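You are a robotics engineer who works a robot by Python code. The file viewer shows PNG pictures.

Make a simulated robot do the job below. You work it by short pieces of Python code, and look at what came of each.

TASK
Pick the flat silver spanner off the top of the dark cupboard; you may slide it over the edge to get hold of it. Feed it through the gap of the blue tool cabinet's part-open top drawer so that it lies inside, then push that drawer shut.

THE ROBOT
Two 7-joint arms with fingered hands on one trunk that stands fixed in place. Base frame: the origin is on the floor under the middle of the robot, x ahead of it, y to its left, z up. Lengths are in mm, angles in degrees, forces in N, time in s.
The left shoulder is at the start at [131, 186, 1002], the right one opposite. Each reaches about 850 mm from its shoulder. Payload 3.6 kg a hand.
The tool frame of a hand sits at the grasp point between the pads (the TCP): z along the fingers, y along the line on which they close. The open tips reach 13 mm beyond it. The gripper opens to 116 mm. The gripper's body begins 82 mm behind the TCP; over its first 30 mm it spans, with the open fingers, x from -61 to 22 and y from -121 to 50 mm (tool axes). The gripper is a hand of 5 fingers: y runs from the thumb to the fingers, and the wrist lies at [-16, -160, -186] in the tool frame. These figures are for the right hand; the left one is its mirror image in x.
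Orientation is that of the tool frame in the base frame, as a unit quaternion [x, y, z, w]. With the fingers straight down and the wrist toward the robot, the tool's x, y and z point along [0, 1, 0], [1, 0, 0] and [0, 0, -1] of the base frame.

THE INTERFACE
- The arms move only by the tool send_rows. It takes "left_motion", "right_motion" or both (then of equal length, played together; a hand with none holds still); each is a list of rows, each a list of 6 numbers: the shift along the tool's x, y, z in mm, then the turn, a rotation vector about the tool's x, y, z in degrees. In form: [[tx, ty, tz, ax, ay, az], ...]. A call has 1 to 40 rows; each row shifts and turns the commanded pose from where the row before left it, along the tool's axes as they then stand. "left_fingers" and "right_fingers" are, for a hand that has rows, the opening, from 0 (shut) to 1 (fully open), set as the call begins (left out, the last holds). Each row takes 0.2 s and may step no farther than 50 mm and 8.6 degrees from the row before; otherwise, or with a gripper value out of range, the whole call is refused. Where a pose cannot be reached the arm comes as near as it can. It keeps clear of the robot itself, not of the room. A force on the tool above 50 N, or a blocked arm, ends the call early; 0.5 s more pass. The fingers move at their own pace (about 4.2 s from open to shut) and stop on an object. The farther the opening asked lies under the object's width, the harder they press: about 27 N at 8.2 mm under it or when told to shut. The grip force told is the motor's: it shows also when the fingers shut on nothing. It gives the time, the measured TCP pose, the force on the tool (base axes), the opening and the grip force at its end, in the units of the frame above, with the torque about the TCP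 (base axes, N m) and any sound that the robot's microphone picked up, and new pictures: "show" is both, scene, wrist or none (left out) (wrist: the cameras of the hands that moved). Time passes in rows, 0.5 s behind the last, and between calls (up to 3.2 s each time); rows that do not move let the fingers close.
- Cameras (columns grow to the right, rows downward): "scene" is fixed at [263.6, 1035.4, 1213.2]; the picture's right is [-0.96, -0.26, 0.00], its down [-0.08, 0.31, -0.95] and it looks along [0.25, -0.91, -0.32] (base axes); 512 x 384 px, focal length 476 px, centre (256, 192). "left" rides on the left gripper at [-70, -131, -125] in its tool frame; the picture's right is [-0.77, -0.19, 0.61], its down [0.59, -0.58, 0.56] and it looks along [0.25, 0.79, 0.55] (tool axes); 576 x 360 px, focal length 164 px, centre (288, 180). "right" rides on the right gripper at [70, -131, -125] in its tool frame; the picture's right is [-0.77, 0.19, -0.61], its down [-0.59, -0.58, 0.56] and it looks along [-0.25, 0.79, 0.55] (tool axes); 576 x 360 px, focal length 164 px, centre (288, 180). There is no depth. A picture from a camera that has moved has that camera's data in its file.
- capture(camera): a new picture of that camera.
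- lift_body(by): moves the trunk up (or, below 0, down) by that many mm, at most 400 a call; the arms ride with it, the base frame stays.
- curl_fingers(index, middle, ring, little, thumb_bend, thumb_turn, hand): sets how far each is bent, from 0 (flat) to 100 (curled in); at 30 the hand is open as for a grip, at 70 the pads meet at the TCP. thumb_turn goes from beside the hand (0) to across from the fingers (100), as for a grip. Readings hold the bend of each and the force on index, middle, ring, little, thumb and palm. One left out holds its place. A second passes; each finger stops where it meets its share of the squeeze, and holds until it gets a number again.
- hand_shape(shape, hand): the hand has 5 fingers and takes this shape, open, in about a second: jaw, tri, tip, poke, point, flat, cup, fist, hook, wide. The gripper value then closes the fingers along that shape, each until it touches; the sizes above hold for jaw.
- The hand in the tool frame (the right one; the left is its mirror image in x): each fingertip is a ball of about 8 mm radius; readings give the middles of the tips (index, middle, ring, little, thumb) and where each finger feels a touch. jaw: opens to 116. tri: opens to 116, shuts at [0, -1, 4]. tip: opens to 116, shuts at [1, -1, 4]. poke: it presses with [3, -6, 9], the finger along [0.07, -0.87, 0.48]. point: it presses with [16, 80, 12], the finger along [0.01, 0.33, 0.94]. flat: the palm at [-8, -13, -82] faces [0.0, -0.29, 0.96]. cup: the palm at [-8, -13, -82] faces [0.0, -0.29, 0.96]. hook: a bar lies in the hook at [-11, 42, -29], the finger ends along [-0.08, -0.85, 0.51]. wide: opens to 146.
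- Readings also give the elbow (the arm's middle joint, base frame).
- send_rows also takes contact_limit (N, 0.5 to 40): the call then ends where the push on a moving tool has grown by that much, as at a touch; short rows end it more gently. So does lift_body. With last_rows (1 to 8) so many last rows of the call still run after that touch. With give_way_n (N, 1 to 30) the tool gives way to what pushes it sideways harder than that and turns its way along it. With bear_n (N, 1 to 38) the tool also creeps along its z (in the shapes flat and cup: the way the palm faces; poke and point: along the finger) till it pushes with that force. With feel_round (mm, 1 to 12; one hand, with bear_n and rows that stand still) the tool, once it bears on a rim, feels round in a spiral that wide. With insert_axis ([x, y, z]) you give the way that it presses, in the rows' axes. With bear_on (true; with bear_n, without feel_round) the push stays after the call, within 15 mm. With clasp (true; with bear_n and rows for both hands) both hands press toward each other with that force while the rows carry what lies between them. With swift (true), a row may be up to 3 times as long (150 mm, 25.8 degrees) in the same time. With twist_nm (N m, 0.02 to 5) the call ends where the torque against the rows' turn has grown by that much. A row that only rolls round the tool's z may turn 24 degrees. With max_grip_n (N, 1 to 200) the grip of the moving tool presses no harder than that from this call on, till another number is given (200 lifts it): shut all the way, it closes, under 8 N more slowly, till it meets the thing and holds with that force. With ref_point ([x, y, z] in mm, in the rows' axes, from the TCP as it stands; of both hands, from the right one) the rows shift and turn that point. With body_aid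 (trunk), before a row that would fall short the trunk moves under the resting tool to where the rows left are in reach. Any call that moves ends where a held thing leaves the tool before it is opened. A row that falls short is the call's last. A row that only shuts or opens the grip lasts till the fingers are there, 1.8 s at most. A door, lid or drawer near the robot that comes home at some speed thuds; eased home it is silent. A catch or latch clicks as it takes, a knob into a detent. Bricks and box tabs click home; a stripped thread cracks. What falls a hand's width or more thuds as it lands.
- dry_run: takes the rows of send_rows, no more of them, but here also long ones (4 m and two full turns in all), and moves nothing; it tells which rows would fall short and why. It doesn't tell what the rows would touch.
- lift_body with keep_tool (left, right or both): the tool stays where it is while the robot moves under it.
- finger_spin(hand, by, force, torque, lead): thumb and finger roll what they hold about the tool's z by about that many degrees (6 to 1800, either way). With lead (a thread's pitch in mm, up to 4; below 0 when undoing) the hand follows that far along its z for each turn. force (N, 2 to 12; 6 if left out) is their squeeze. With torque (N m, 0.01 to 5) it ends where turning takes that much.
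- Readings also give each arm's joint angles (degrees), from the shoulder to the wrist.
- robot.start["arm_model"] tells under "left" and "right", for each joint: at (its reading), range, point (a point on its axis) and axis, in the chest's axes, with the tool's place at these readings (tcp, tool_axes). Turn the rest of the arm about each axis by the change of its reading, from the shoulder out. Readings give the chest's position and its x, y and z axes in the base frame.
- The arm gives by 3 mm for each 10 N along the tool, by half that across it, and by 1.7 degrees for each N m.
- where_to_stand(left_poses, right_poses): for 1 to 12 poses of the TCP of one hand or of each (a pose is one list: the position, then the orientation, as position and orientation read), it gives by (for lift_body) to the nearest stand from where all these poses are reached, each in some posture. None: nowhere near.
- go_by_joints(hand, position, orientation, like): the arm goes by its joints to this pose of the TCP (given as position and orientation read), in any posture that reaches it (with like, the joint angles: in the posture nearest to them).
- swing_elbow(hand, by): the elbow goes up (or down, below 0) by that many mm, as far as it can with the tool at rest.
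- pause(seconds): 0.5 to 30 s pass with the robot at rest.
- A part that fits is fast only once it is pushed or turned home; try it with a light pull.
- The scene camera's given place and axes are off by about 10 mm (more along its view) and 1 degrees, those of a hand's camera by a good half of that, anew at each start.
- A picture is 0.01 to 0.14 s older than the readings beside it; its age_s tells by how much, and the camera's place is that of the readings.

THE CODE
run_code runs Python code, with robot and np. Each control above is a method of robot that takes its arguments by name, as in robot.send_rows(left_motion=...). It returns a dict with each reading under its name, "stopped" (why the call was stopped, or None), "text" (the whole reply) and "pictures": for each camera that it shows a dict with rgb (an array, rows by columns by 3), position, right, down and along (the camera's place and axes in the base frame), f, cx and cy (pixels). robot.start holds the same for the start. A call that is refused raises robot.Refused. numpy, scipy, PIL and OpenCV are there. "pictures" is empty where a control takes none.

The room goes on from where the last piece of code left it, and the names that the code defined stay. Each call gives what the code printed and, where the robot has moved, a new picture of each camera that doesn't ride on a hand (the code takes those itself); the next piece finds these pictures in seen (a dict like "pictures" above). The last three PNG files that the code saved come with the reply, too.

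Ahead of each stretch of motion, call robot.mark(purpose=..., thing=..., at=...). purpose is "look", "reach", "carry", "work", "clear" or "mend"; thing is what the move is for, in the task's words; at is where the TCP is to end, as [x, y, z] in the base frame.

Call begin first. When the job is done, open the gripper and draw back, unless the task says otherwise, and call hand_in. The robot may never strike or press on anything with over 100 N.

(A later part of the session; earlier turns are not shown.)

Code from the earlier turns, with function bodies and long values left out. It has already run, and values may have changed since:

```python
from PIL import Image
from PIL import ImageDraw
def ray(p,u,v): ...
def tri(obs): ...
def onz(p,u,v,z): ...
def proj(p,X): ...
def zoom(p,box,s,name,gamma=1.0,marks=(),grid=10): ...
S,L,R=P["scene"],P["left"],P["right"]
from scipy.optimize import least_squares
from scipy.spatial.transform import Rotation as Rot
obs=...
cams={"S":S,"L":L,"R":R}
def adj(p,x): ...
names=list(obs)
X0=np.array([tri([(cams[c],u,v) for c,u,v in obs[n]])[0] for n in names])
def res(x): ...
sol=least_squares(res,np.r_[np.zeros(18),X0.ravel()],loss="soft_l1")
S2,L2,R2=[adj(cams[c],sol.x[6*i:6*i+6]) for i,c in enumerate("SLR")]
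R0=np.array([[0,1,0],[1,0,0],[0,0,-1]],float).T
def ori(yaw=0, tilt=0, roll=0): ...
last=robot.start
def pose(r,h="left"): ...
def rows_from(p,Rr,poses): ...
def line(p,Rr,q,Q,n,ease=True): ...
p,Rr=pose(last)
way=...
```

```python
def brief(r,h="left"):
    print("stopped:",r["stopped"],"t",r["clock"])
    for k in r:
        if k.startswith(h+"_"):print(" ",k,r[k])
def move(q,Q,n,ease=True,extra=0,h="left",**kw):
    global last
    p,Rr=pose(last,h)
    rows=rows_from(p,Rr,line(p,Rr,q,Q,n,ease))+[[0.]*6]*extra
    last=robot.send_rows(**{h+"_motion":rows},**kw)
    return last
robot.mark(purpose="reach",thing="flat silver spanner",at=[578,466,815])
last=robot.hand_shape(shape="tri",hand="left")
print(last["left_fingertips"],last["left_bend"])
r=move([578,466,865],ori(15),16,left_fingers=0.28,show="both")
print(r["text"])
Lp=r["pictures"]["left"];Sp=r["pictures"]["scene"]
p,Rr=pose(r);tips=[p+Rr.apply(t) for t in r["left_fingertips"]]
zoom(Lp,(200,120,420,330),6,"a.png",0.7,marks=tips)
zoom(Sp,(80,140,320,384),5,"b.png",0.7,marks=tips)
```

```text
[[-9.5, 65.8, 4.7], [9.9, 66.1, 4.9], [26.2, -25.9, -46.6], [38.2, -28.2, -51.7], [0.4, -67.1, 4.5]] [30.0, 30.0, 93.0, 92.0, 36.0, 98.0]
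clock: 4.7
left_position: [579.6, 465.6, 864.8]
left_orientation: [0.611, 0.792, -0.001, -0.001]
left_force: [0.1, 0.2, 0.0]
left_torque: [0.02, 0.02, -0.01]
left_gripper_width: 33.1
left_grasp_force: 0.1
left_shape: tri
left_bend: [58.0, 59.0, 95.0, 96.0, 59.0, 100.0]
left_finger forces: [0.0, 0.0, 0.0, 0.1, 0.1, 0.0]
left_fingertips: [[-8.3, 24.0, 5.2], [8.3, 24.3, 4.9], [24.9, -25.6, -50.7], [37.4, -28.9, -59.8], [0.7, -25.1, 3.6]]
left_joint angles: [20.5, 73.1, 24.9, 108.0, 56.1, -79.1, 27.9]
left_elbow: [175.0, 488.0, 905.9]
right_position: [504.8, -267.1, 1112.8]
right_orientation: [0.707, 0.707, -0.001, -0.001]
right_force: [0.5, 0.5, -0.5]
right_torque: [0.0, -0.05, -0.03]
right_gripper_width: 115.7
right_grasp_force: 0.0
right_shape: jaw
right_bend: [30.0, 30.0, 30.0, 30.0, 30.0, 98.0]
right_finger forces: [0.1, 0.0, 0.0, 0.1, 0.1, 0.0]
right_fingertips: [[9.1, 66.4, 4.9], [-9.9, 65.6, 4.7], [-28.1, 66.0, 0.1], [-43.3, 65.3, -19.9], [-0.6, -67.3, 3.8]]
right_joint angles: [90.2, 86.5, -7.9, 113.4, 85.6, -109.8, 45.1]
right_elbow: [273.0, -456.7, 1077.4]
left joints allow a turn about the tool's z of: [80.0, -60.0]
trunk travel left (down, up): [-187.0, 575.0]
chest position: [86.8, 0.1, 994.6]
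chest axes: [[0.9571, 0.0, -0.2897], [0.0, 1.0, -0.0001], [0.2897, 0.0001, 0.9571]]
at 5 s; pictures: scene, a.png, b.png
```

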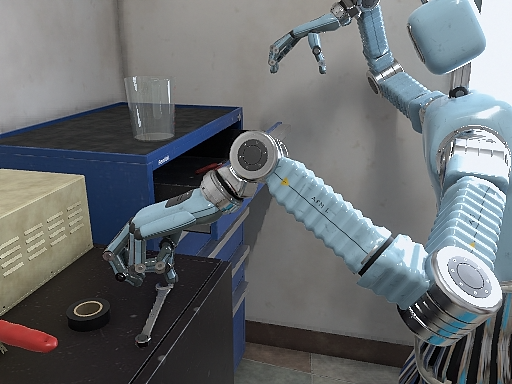

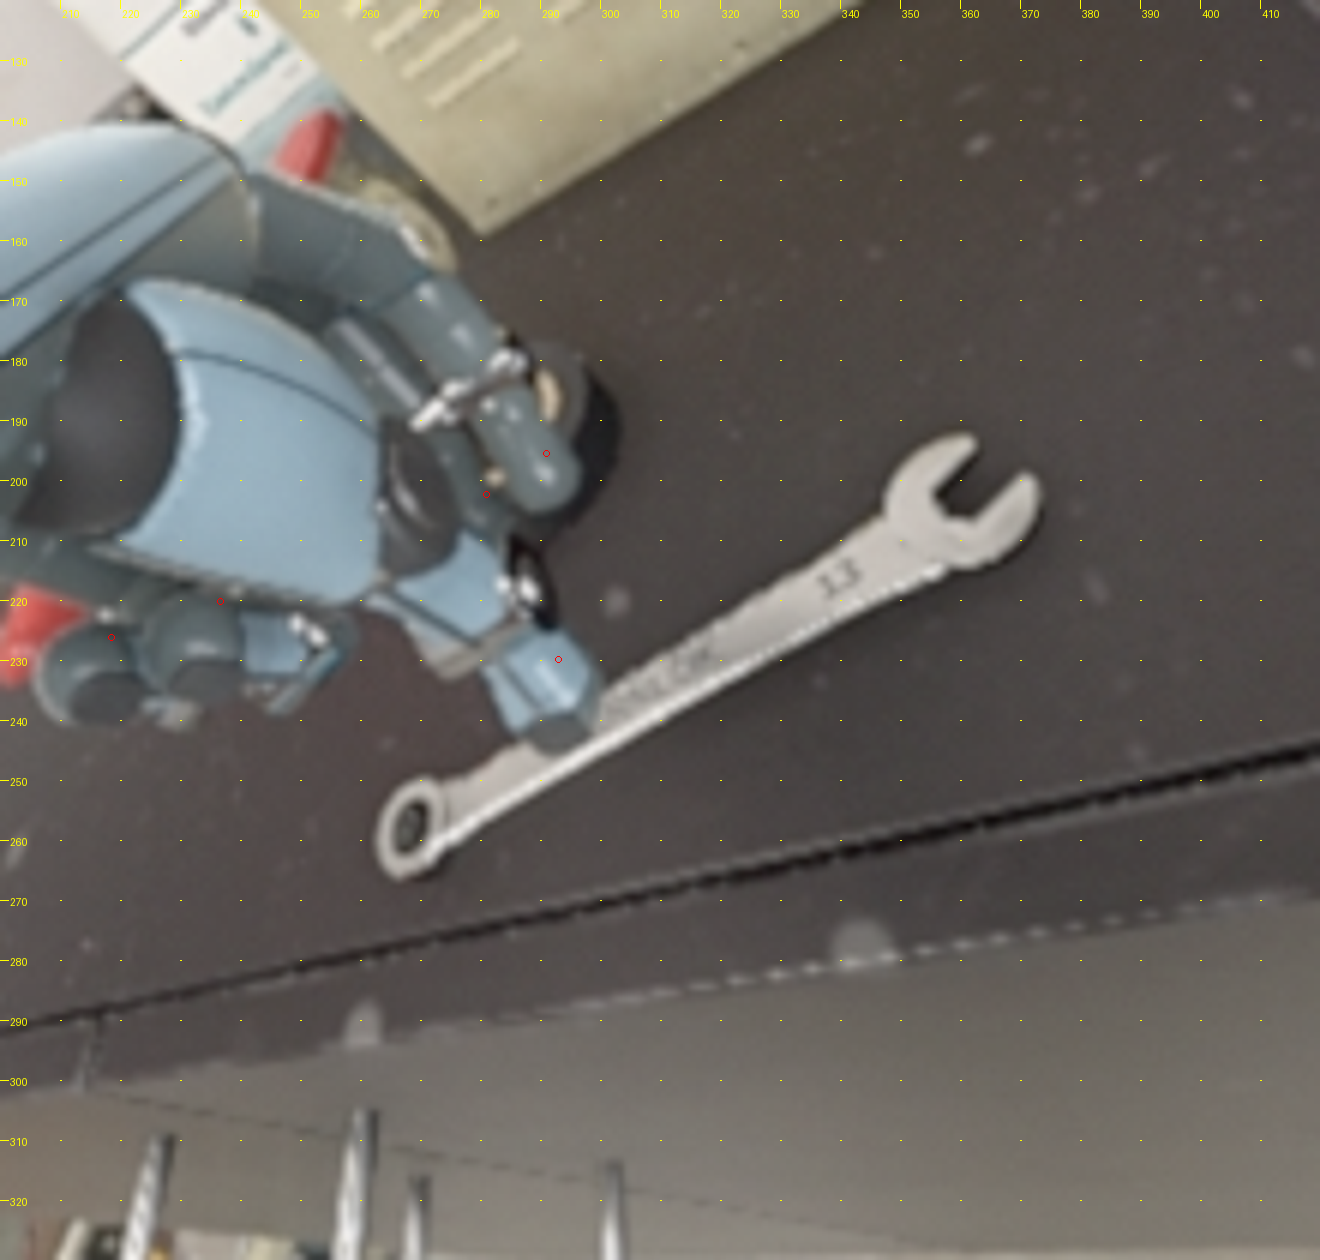

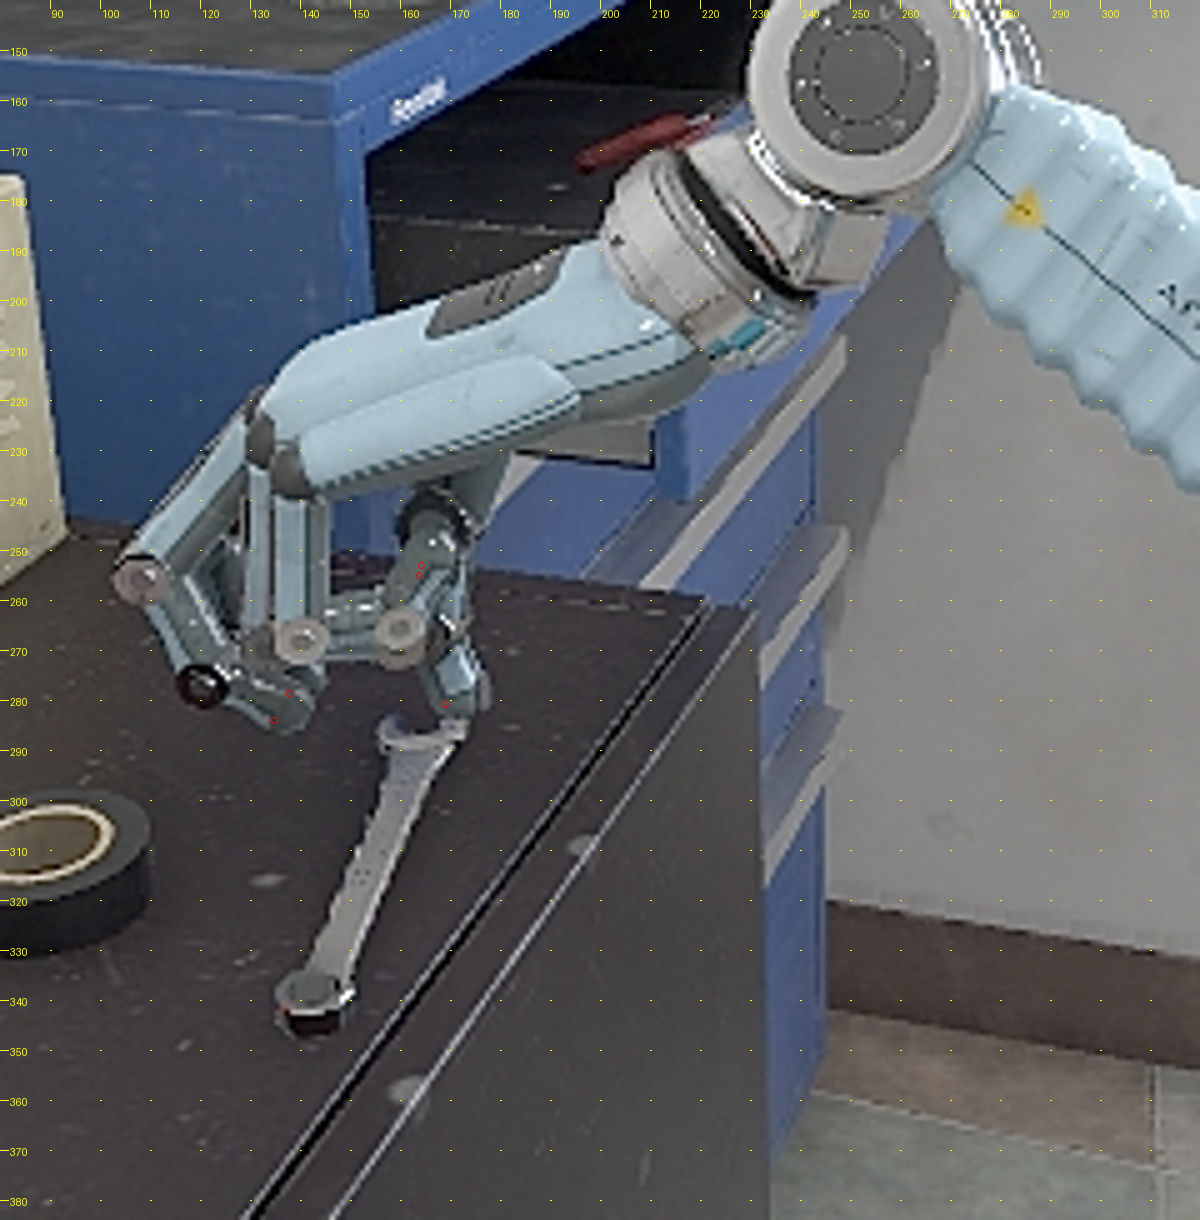

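```python
tipsH=tips
p0,Rs=pose(robot.start);tips0=[p0+Rs.apply(t) for t in robot.start["left_fingertips"]]
pr,Rsr=pose(robot.start,"right");tipsR=[pr+Rsr.apply(t) for t in robot.start["right_fingertips"]]
views={"S":(S,"S",Rot.identity()),"L":(L,"L",Rs),"R":(R,"R",Rsr),"L1":(Lp,"L",Rr)}
obs["ring"].append(("L1",268.3,257.2));obs["jaw1"].append(("L1",361,193));obs["jaw2"].append(("L1",371,199.5))
obs["spot1"].append(("L1",343.5,277.8));obs["spot2"].append(("L1",260.7,291.3))
obs["spot3"]=[("S",133.5,315.8),("L1",302.7,219.8)]
known=[("S",tipsH[1],136,281.5),("S",tipsH[0],139.5,276),("S",tipsH[4],171,277),("L1",tipsH[0],290,199),("L1",tipsH[4],291.5,235),
("S",tips0[4],271.7,90),("S",tips0[1],193,89),("S",tips0[0],197.5,87.5),("L",tips0[0],848/3,537/3),("L",tips0[1],819/3,557/3),("R",tipsR[0],881/3,526/3),("R",tipsR[1],910/3,547/3)]
def camof(x,v):
    p,c,Rt=views[v];i="SLR".index(c);e=x[6*i:6*i+6]
    return adj(p,np.r_[Rt.apply(e[:3]),Rt.apply(e[3:])])
def BA():
    global sol,PT
    names=list(obs)
    X0=np.array([tri([(views[c][0],u,v) for c,u,v in obs[n]])[0] for n in names])
    def res(x):
        cs={v:camof(x,v) for v in views};X=x[18:].reshape(-1,3);r=[]
        for n,p in zip(names,X):
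            for c,u,v in obs[n]: r+=list((proj(cs[c],p)-[u,v])/0.6)
        for c,p,u,v in known:r+=list((proj(cs[c],p)-[u,v])/1.2)
        r+=list(x[:3]/8)+list(x[3:6]/0.7)+list(x[6:9]/4)+list(x[9:12]/.4)+list(x[12:15]/4)+list(x[15:18]/.4)
        return np.array(r)
    sol=least_squares(res,np.r_[np.zeros(18),X0.ravel()],loss="soft_l1")
    print(sol.x[:18].reshape(3,6).round(2),np.sqrt(np.mean(sol.fun**2)))
    PT=dict(zip(names,sol.x[18:].reshape(-1,3)))
    for n in names:print(n,PT[n].round(1))
BA()
C1=camof(sol.x,"L1");CS=camof(sol.x,"S")
zt=PT["spot3"][2]
import cv2
def ortho(C,z,xr,yr,s,name,gamma=.7):
    xs=np.arange(xr[1],xr[0],-1/s);ys=np.arange(yr[1],yr[0],-1/s)
    X,Y=np.meshgrid(xs,ys,indexing="ij");D=np.stack([X,Y,np.full_like(X,z)],-1)-C["position"]
    zz=D@C["along"];u=C["cx"]+C["f"]*(D@C["right"])/zz-.5;v=C["cy"]+C["f"]*(D@C["down"])/zz-.5
    a=cv2.remap(C["rgb"],u.astype(np.float32),v.astype(np.float32),cv2.INTER_CUBIC)
    im=Image.fromarray(((a/255.)**gamma*255).astype(np.uint8));d=ImageDraw.Draw(im)
    for x in range(xr[0],xr[1],20):
        d.text((2,(xr[1]-x)*s-5),str(x),fill="yellow")
        for y in range(yr[0],yr[1],20):
            d.ellipse([(yr[1]-y)*s-1,(xr[1]-x)*s-1,(yr[1]-y)*s+1,(xr[1]-x)*s+1],fill="yellow")
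    for y in range(yr[0],yr[1],20):d.text(((yr[1]-y)*s-8,2),str(y),fill="yellow")
    im.save(name)
ortho(C1,zt+6,(500,700),(360,580),5,"a.png");ortho(CS,zt+6,(500,700),(360,580),5,"b.png")
```

```text
[[ 1.77  1.39  0.36  0.39 -0.07 -0.1 ]
 [-1.4   3.98  2.21 -0.19 -0.25  0.19]
 [ 1.03  0.52  5.26 -0.24  0.55  0.23]] 0.49436989062222403
cabFL [726.3 185.6 971.6]
drFLo [586.5 164.6 929.8]
drFLi [601.  165.5 929.6]
open_TL [726.3 166.  930. ]
handle_root [586.2 142.  926.8]
handle_out [553.3 141.8 927. ]
handle_low [552.2 141.7 904.5]
drBLo [586.8 165.5 788.7]
floor_spot [ 805.5 -217.4  798.3]
spot_b [817.2 -33.5 799.9]
sd_tip [ 750.5 -117.   802.1]
sd_neck [759.  -13.8 817.1]
sd_end [776.1  75.4 818.4]
pl1 [ 799.4 -242.6  805.5]
pl2 [ 760.9 -231.5  804.4]
front_spot [ 585.9 -109.6  795.6]
spot1 [525.  437.6 798.9]
spot2 [526.4 559.1 798.6]
cupc [523.2 269.4 796.6]
ring [564.  539.5 809.3]
jaw1 [613.4 389.8 805. ]
jaw2 [598.3 381.7 805.3]
boxtop [811.1 282.5 949.5]
cabBL [1165.3  183.   972.4]
cab_floorL [721.7 177.2  23.3]
spot3 [610.1 482.7 800.6]
at 5 s; pictures: a.png, b.png
```

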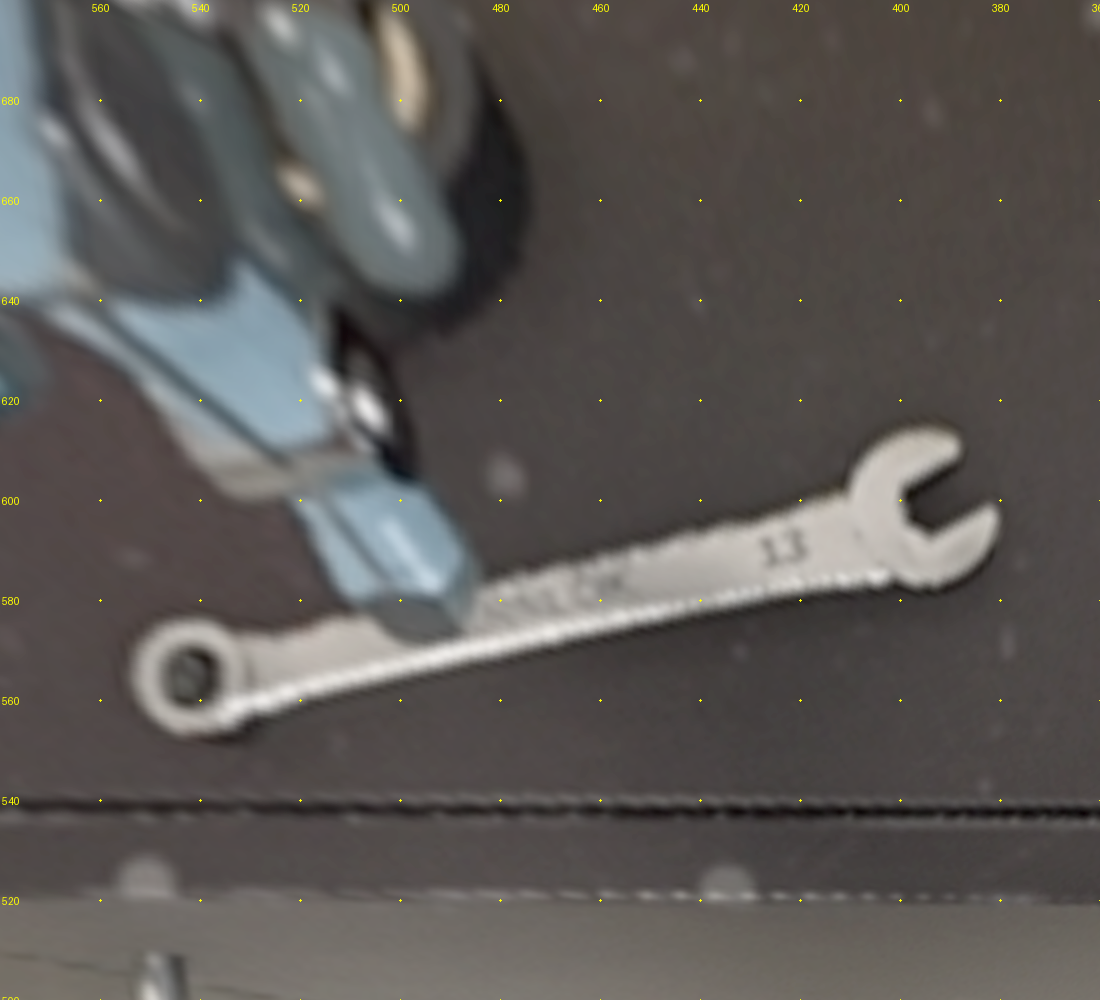

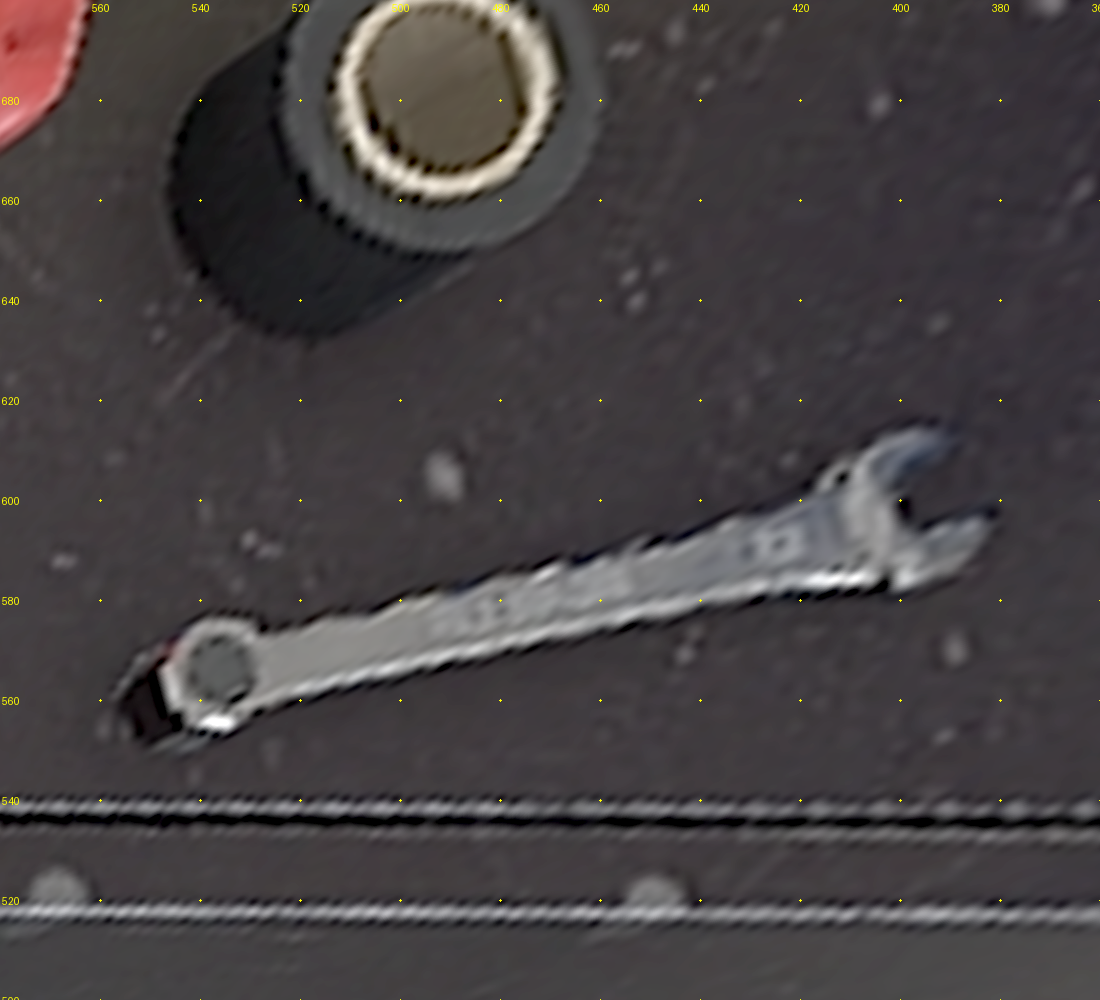

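```python
robot.mark(purpose="reach",thing="flat silver spanner",at=[581.5,462,812])
Qg=ori(13,-1.5)
p,Rr=pose(last)
ps=line(p,Rr,[581.5,462,824],Qg,9,ease=False)+line(np.array([581.5,462,824]),Qg,[581.5,462,805],Qg,13,ease=False)
last=r=robot.send_rows(left_motion=rows_from(p,Rr,ps),left_fingers=0.23,contact_limit=3,show="both")
brief(r)
Lp2=r["pictures"]["left"];Sp2=r["pictures"]["scene"]
p,Rr=pose(r);tips=[p+Rr.apply(t) for t in r["left_fingertips"]];print(np.round(tips,1))
zoom(Lp2,(200,120,420,300),6,"a.png",0.7)
zoom(Sp2,(80,240,220,370),8,"b.png",0.7)
```

```text
stopped: stopped in row 19 (left hand): the force on the tool changed by as much as was asked; the commanded pose now lies on the row's line, as far along as the tool got t 9.1
  left_position [581.3, 463.7, 813.4]
  left_orientation [0.62, 0.784, 0.009, 0.01]
  left_force [0.3, 0.0, 1.5]
  left_torque [0.02, 0.02, -0.02]
  left_gripper_width 27.8
  left_grasp_force 0.0
  left_shape tri
  left_bend [61.0, 61.0, 95.0, 96.0, 60.0, 100.0]
  left_finger forces [1.0, 0.0, 0.1, 0.1, 0.0, 0.1]
  left_fingertips [[-9.1, 20.5, 3.8], [8.7, 20.8, 4.0], [26.0, -25.9, -50.5], [37.1, -28.2, -60.7], [-0.7, -21.6, 3.3]]
  left_touch [[-13.1, 18.3, 13.1], None, None, None, None]
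  left_joint angles [15.7, 67.1, 23.5, 109.6, 50.8, -72.2, 26.1]
  left_elbow [159.3, 479.6, 872.2]
[[603.4 459.6 810.2]
 [599.6 477.  809.9]
 [548.8 482.9 863.1]
 [543.7 493.2 873.2]
 [560.5 458.  809.5]]
at 9 s; pictures: scene, a.png, b.png
```

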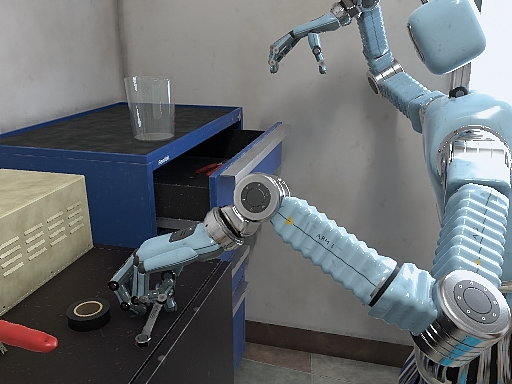

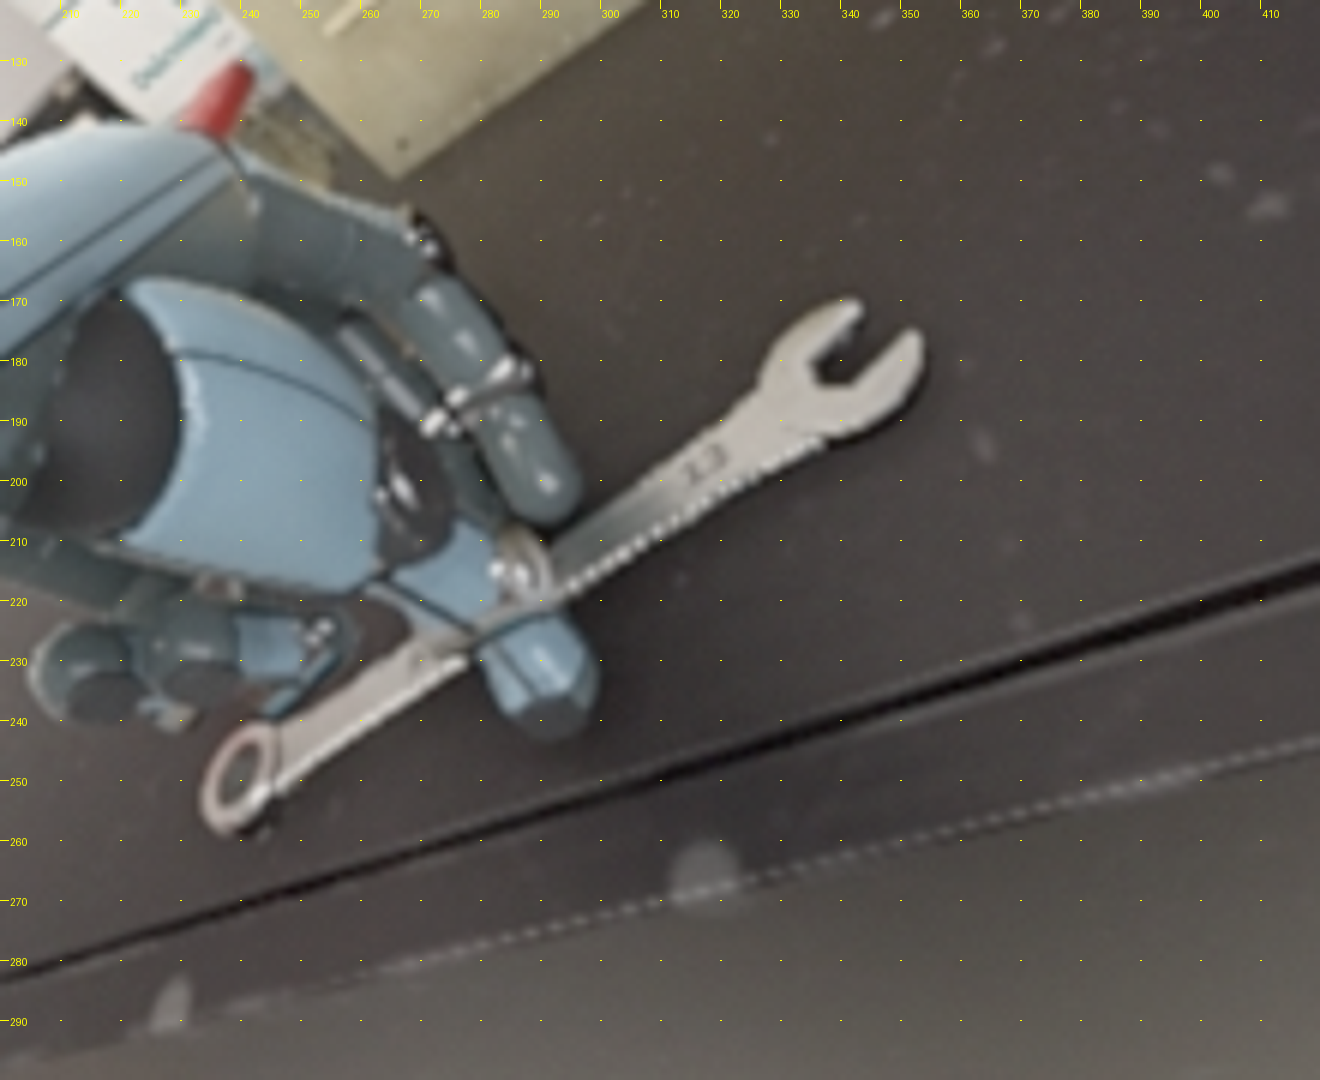

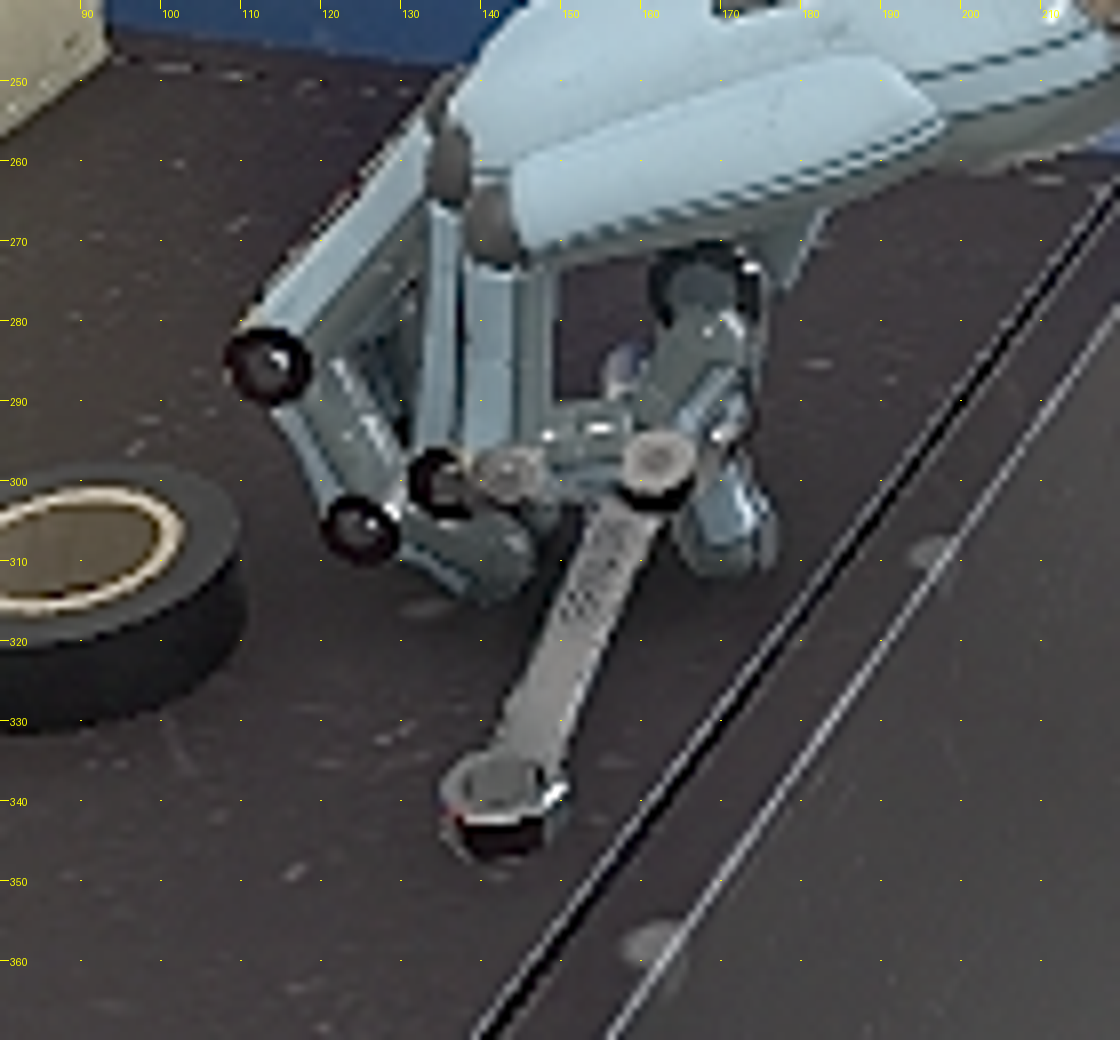

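```python
last=r=robot.send_rows(left_motion=[[0,0,0.4,0,0,0],[0,0,0.4,0,0,0]]+[[0]*6]*5,left_fingers=0.0,max_grip_n=15,show="both")
brief(r)
Lp3=r["pictures"]["left"];Sp3=r["pictures"]["scene"]
p,Rr=pose(r);tips=[p+Rr.apply(t) for t in r["left_fingertips"]];print(np.round(tips,1))
pg,Rg=p,Rr
zoom(Lp3,(200,120,420,300),6,"a.png",0.7)
zoom(Sp3,(80,240,220,370),8,"b.png",0.7)
```

```text
stopped: None t 11.4
  left_position [582.8, 463.3, 814.4]
  left_orientation [0.62, 0.784, 0.009, 0.009]
  left_force [0.0, 0.0, 4.4]
  left_mean force [0.36, 0.22, 3.94]
  left_torque [-0.04, 0.01, 0.01]
  left_gripper_width 7.2
  left_grasp_force 5.4
  left_shape tri
  left_bend [69.0, 69.0, 97.0, 98.0, 66.0, 100.0]
  left_finger forces [2.0, 1.7, 0.0, 0.0, 3.7, 0.0]
  left_fingertips [[-9.0, 8.8, 4.0], [8.6, 9.2, 3.9], [24.8, -27.2, -54.7], [36.7, -28.7, -64.2], [0.8, -11.0, 3.6]]
  left_touch [[-8.6, 3.3, 10.6], [6.1, 4.1, 11.1], None, None, [0.5, -7.9, 8.7]]
  left_joint angles [15.8, 67.2, 23.6, 109.6, 50.9, -72.3, 26.2]
  left_elbow [159.3, 479.3, 870.5]
[[593.5 456.6 810.7]
 [589.9 473.8 810.7]
 [549.2 481.  868.3]
 [544.8 492.2 877.7]
 [572.  461.6 810.5]]
at 11 s; pictures: scene, a.png, b.png
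```

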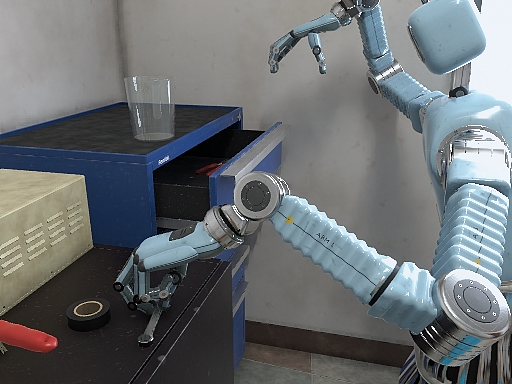

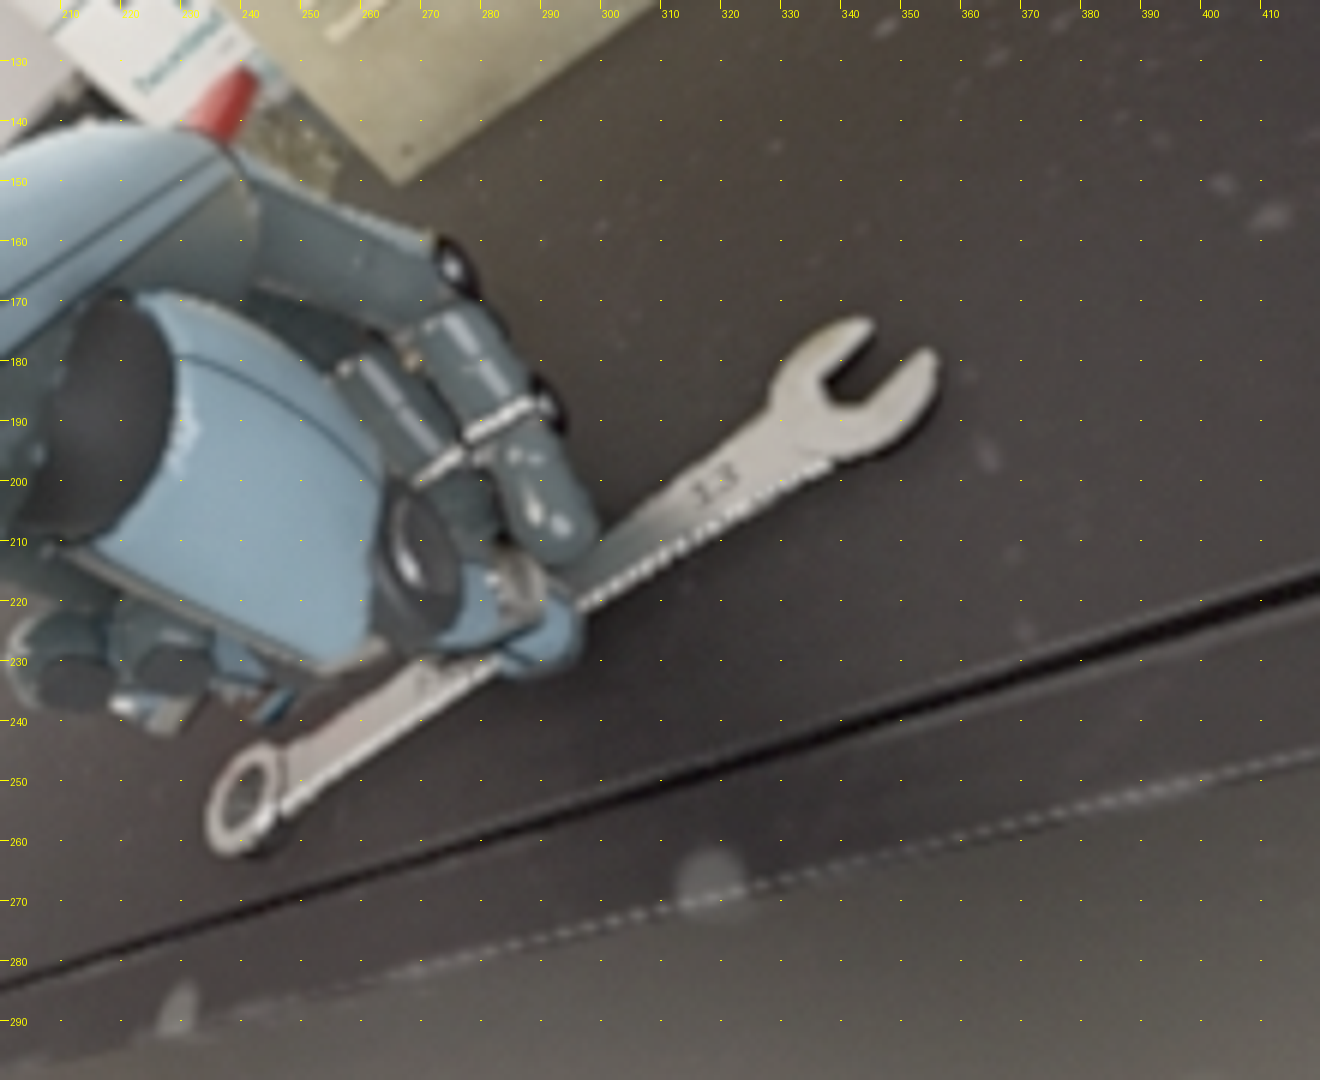

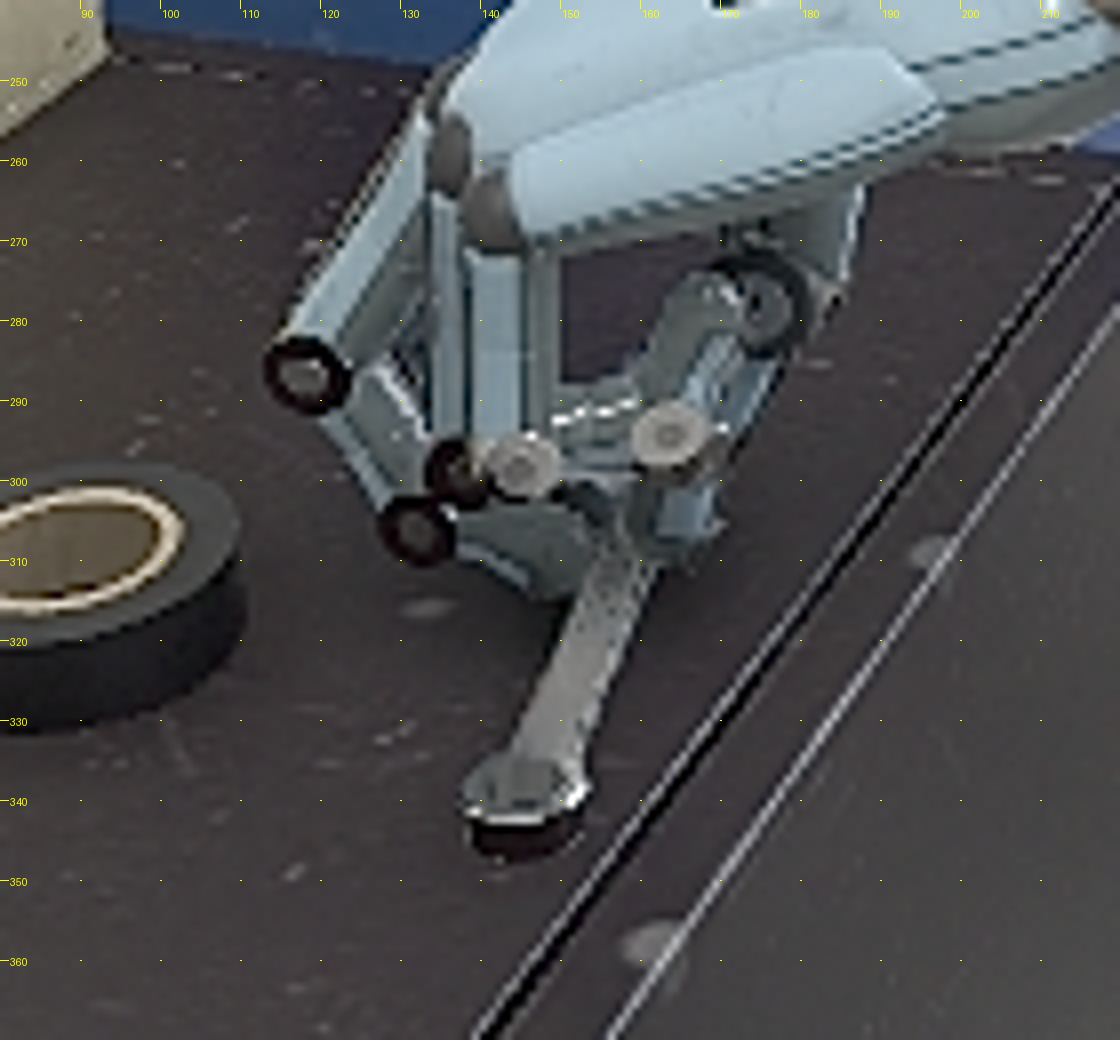

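```python
views["L2"]=(Lp2,"L",Rg)
obs["ring"].append(("L2",239.8,249.3));obs["jaw1"].append(("L2",342.3,170.7));obs["jaw2"].append(("L2",352,175.7))
obs["spot1"].append(("L2",317.3,265.7));obs["spot2"].append(("L2",228.7,288))
BA()
views["L3"]=(Lp3,"L",Rg)
C3=camof(sol.x,"L3");CS=camof(sol.x,"S");C0=camof(sol.x,"L")
ortho(C3,800.5,(480,700),(220,580),4,"a.png");ortho(CS,800.5,(480,700),(220,580),4,"b.png");ortho(C0,800.5,(480,700),(220,580),4,"c.png")
```

```text
[[ 2.08  2.67  1.78  0.45  0.04 -0.14]
 [-1.38  4.74  1.55  0.03 -0.21  0.23]
 [ 1.16  0.72  4.65 -0.05  0.54  0.28]] 0.5814704271499453
cabFL [726.1 185.5 970.8]
drFLo [586.1 164.7 929.4]
drFLi [600.6 165.6 929.1]
open_TL [726.  166.  929.2]
handle_root [585.8 142.1 926.4]
handle_out [552.9 141.9 926.6]
handle_low [551.7 141.8 904. ]
drBLo [586.1 165.8 788. ]
floor_spot [ 804.7 -217.8  796.7]
spot_b [816.4 -33.7 798.4]
sd_tip [ 749.6 -117.2  800.8]
sd_neck [758.3 -14.  815.9]
sd_end [775.4  75.3 817.2]
pl1 [ 798.6 -243.   804. ]
pl2 [ 760.1 -231.9  803. ]
front_spot [ 585.  -109.7  794.8]
spot1 [524.5 438.2 798.2]
spot2 [525.7 560.  798.4]
cupc [522.5 269.7 796.1]
ring [563.3 540.3 809. ]
jaw1 [613.4 389.7 804. ]
jaw2 [598.5 381.8 804.6]
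boxtop [811.1 282.5 948.6]
cabBL [1165.3  182.7  970. ]
cab_floorL [718.8 177.6  19.2]
spot3 [610.2 483.  800.1]
at 11 s; pictures: a.png, b.png, c.png
```

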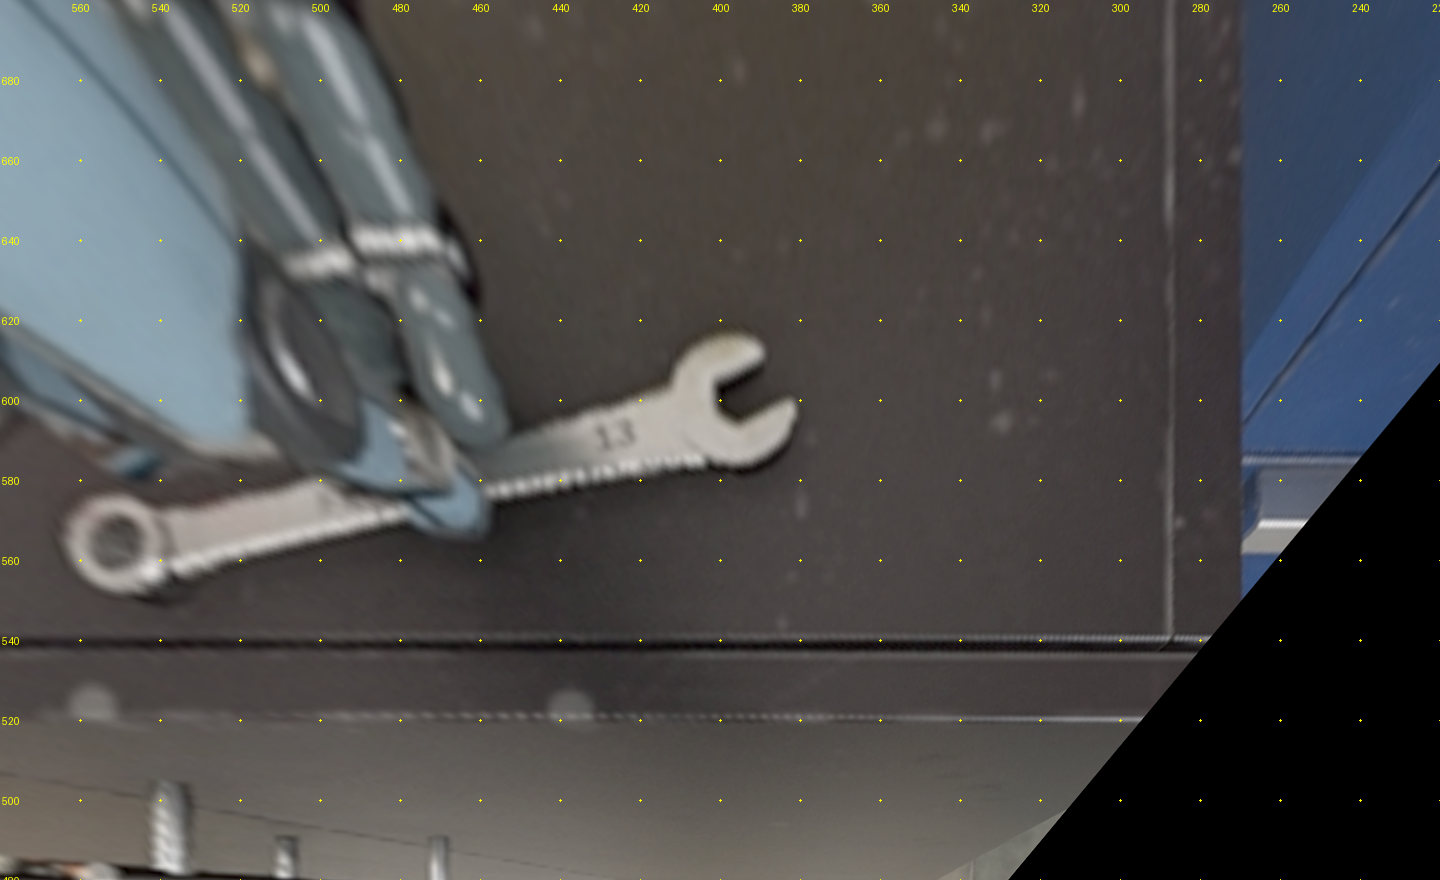

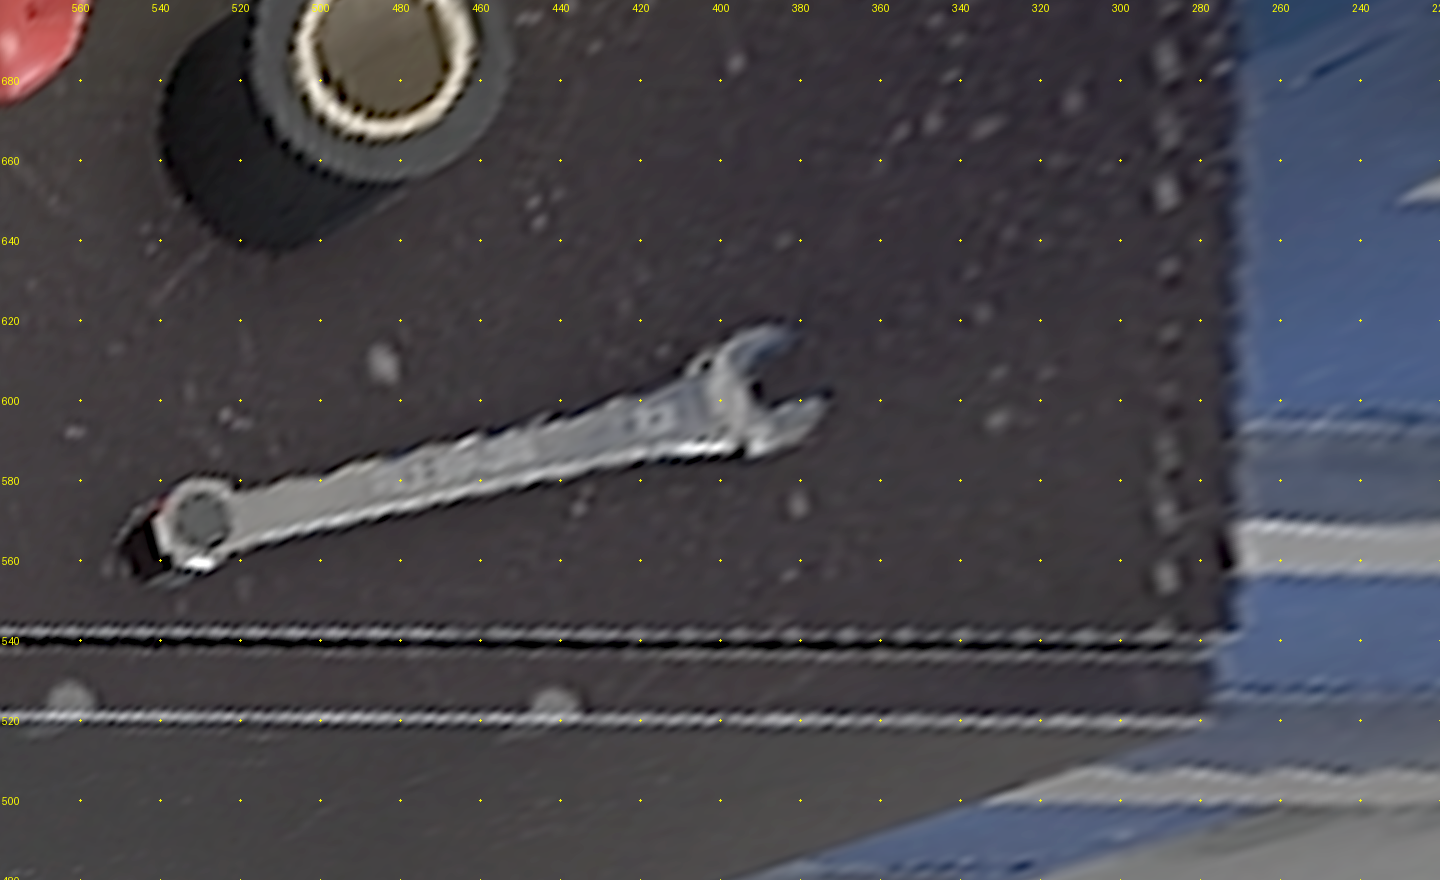

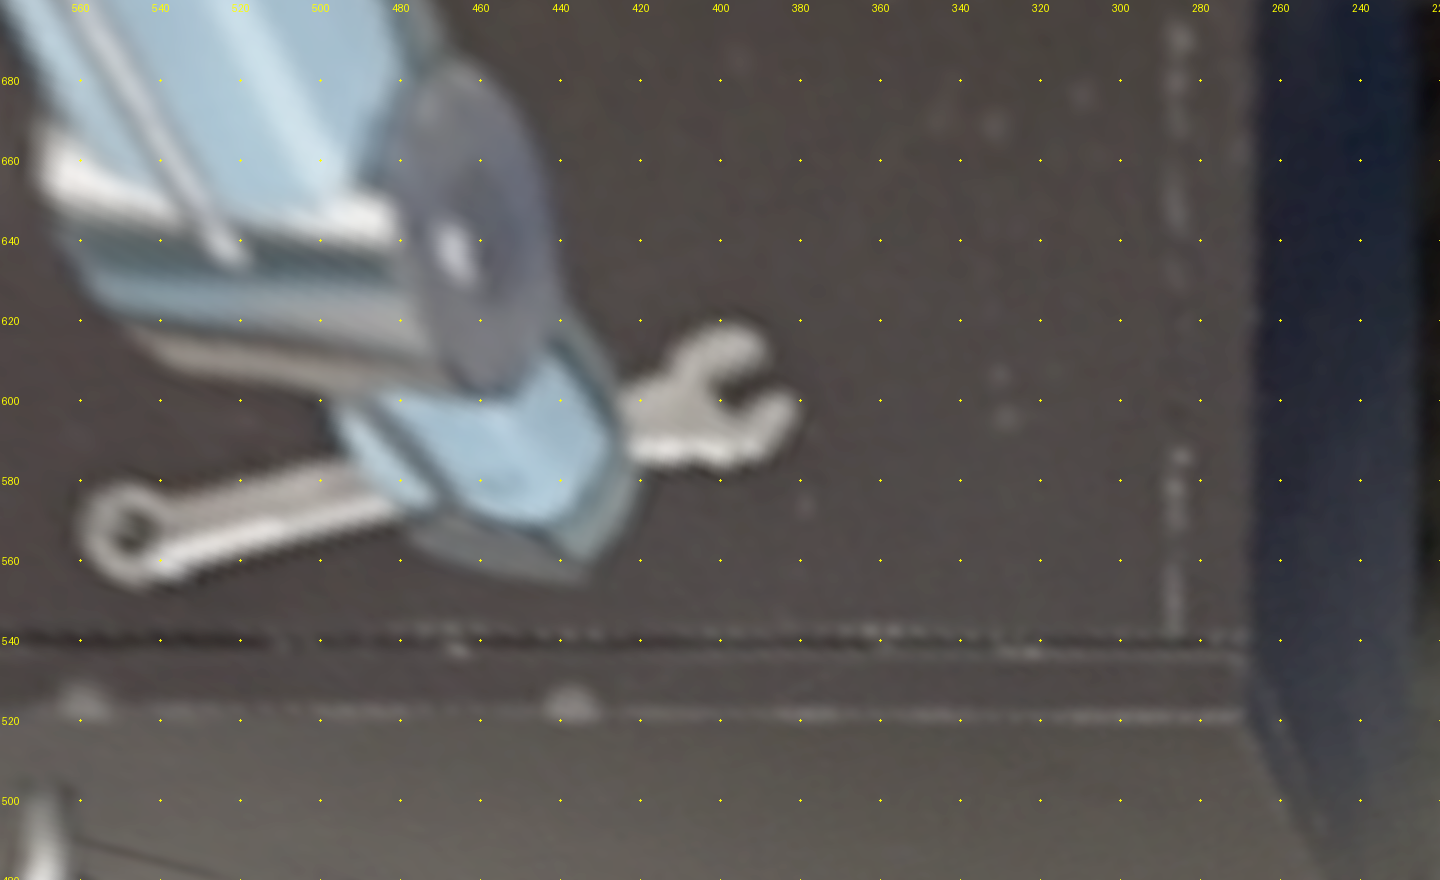

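```python
robot.mark(purpose="work",thing="flat silver spanner",at=[585,293,813])
p,_=pose(last);Q0=ori(0,-1.5)
n=20;w=np.minimum(1,np.minimum(np.arange(1,n+1),np.arange(n,0,-1))/4.);s=np.cumsum(w)/w.sum()
tgt=np.array([585,293.5,p[2]])
ps=[(p+(tgt-p)*k,ori(13*(1-min(1,k/0.85)),-1.5)) for k in s]
last=r=robot.send_rows(left_motion=rows_from(p,Qg,ps),bear_n=4,show="both")
brief(r)
Lp4=r["pictures"]["left"];Sp4=r["pictures"]["scene"]
p,Rr=pose(r);tips=[p+Rr.apply(t) for t in r["left_fingertips"]];print(np.round(tips,1))
def Lcam(r):
    e=sol.x[6:12];Rt=pose(r)[1]
    return adj(r["pictures"]["left"],np.r_[Rt.apply(e[:3]),Rt.apply(e[3:])])
def Scam(r): return adj(r["pictures"]["scene"],sol.x[:6])
zoom(Lp4,(200,120,420,300),6,"a.png",0.7)
zoom(Sp4,(120,190,260,300),8,"b.png",0.7)
ortho(Lcam(r),804.5,(520,660),(180,400),6,"c.png")
```

```text
stopped: None t 15.9
  left_position [584.8, 292.5, 814.1]
  left_orientation [0.706, 0.708, 0.012, 0.012]
  left_force [-0.3, 0.3, 3.0]
  left_torque [-0.01, 0.02, 0.02]
  left_gripper_width 6.8
  left_grasp_force 7.8
  left_shape tri
  left_bend [70.0, 70.0, 98.0, 99.0, 66.0, 100.0]
  left_finger forces [0.4, 0.9, 0.1, 0.1, 2.4, 0.0]
  left_fingertips [[-9.6, 7.6, 3.5], [8.6, 9.2, 3.9], [26.4, -26.8, -57.4], [36.8, -28.3, -66.9], [-0.1, -9.6, 1.8]]
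  left_touch [[-8.9, 2.6, 10.8], [4.8, 3.1, 11.0], None, None, [-0.4, -8.5, 9.1]]
  left_joint angles [29.3, 64.4, 5.5, 126.2, 46.0, -79.6, 37.5]
  left_elbow [211.1, 462.6, 862.1]
[[592.5 282.9 810.9]
 [594.1 301.1 810.5]
 [556.  318.8 870.6]
 [554.1 329.2 880. ]
 [575.3 292.4 812. ]]
at 16 s; pictures: scene, a.png, b.png, c.png
```

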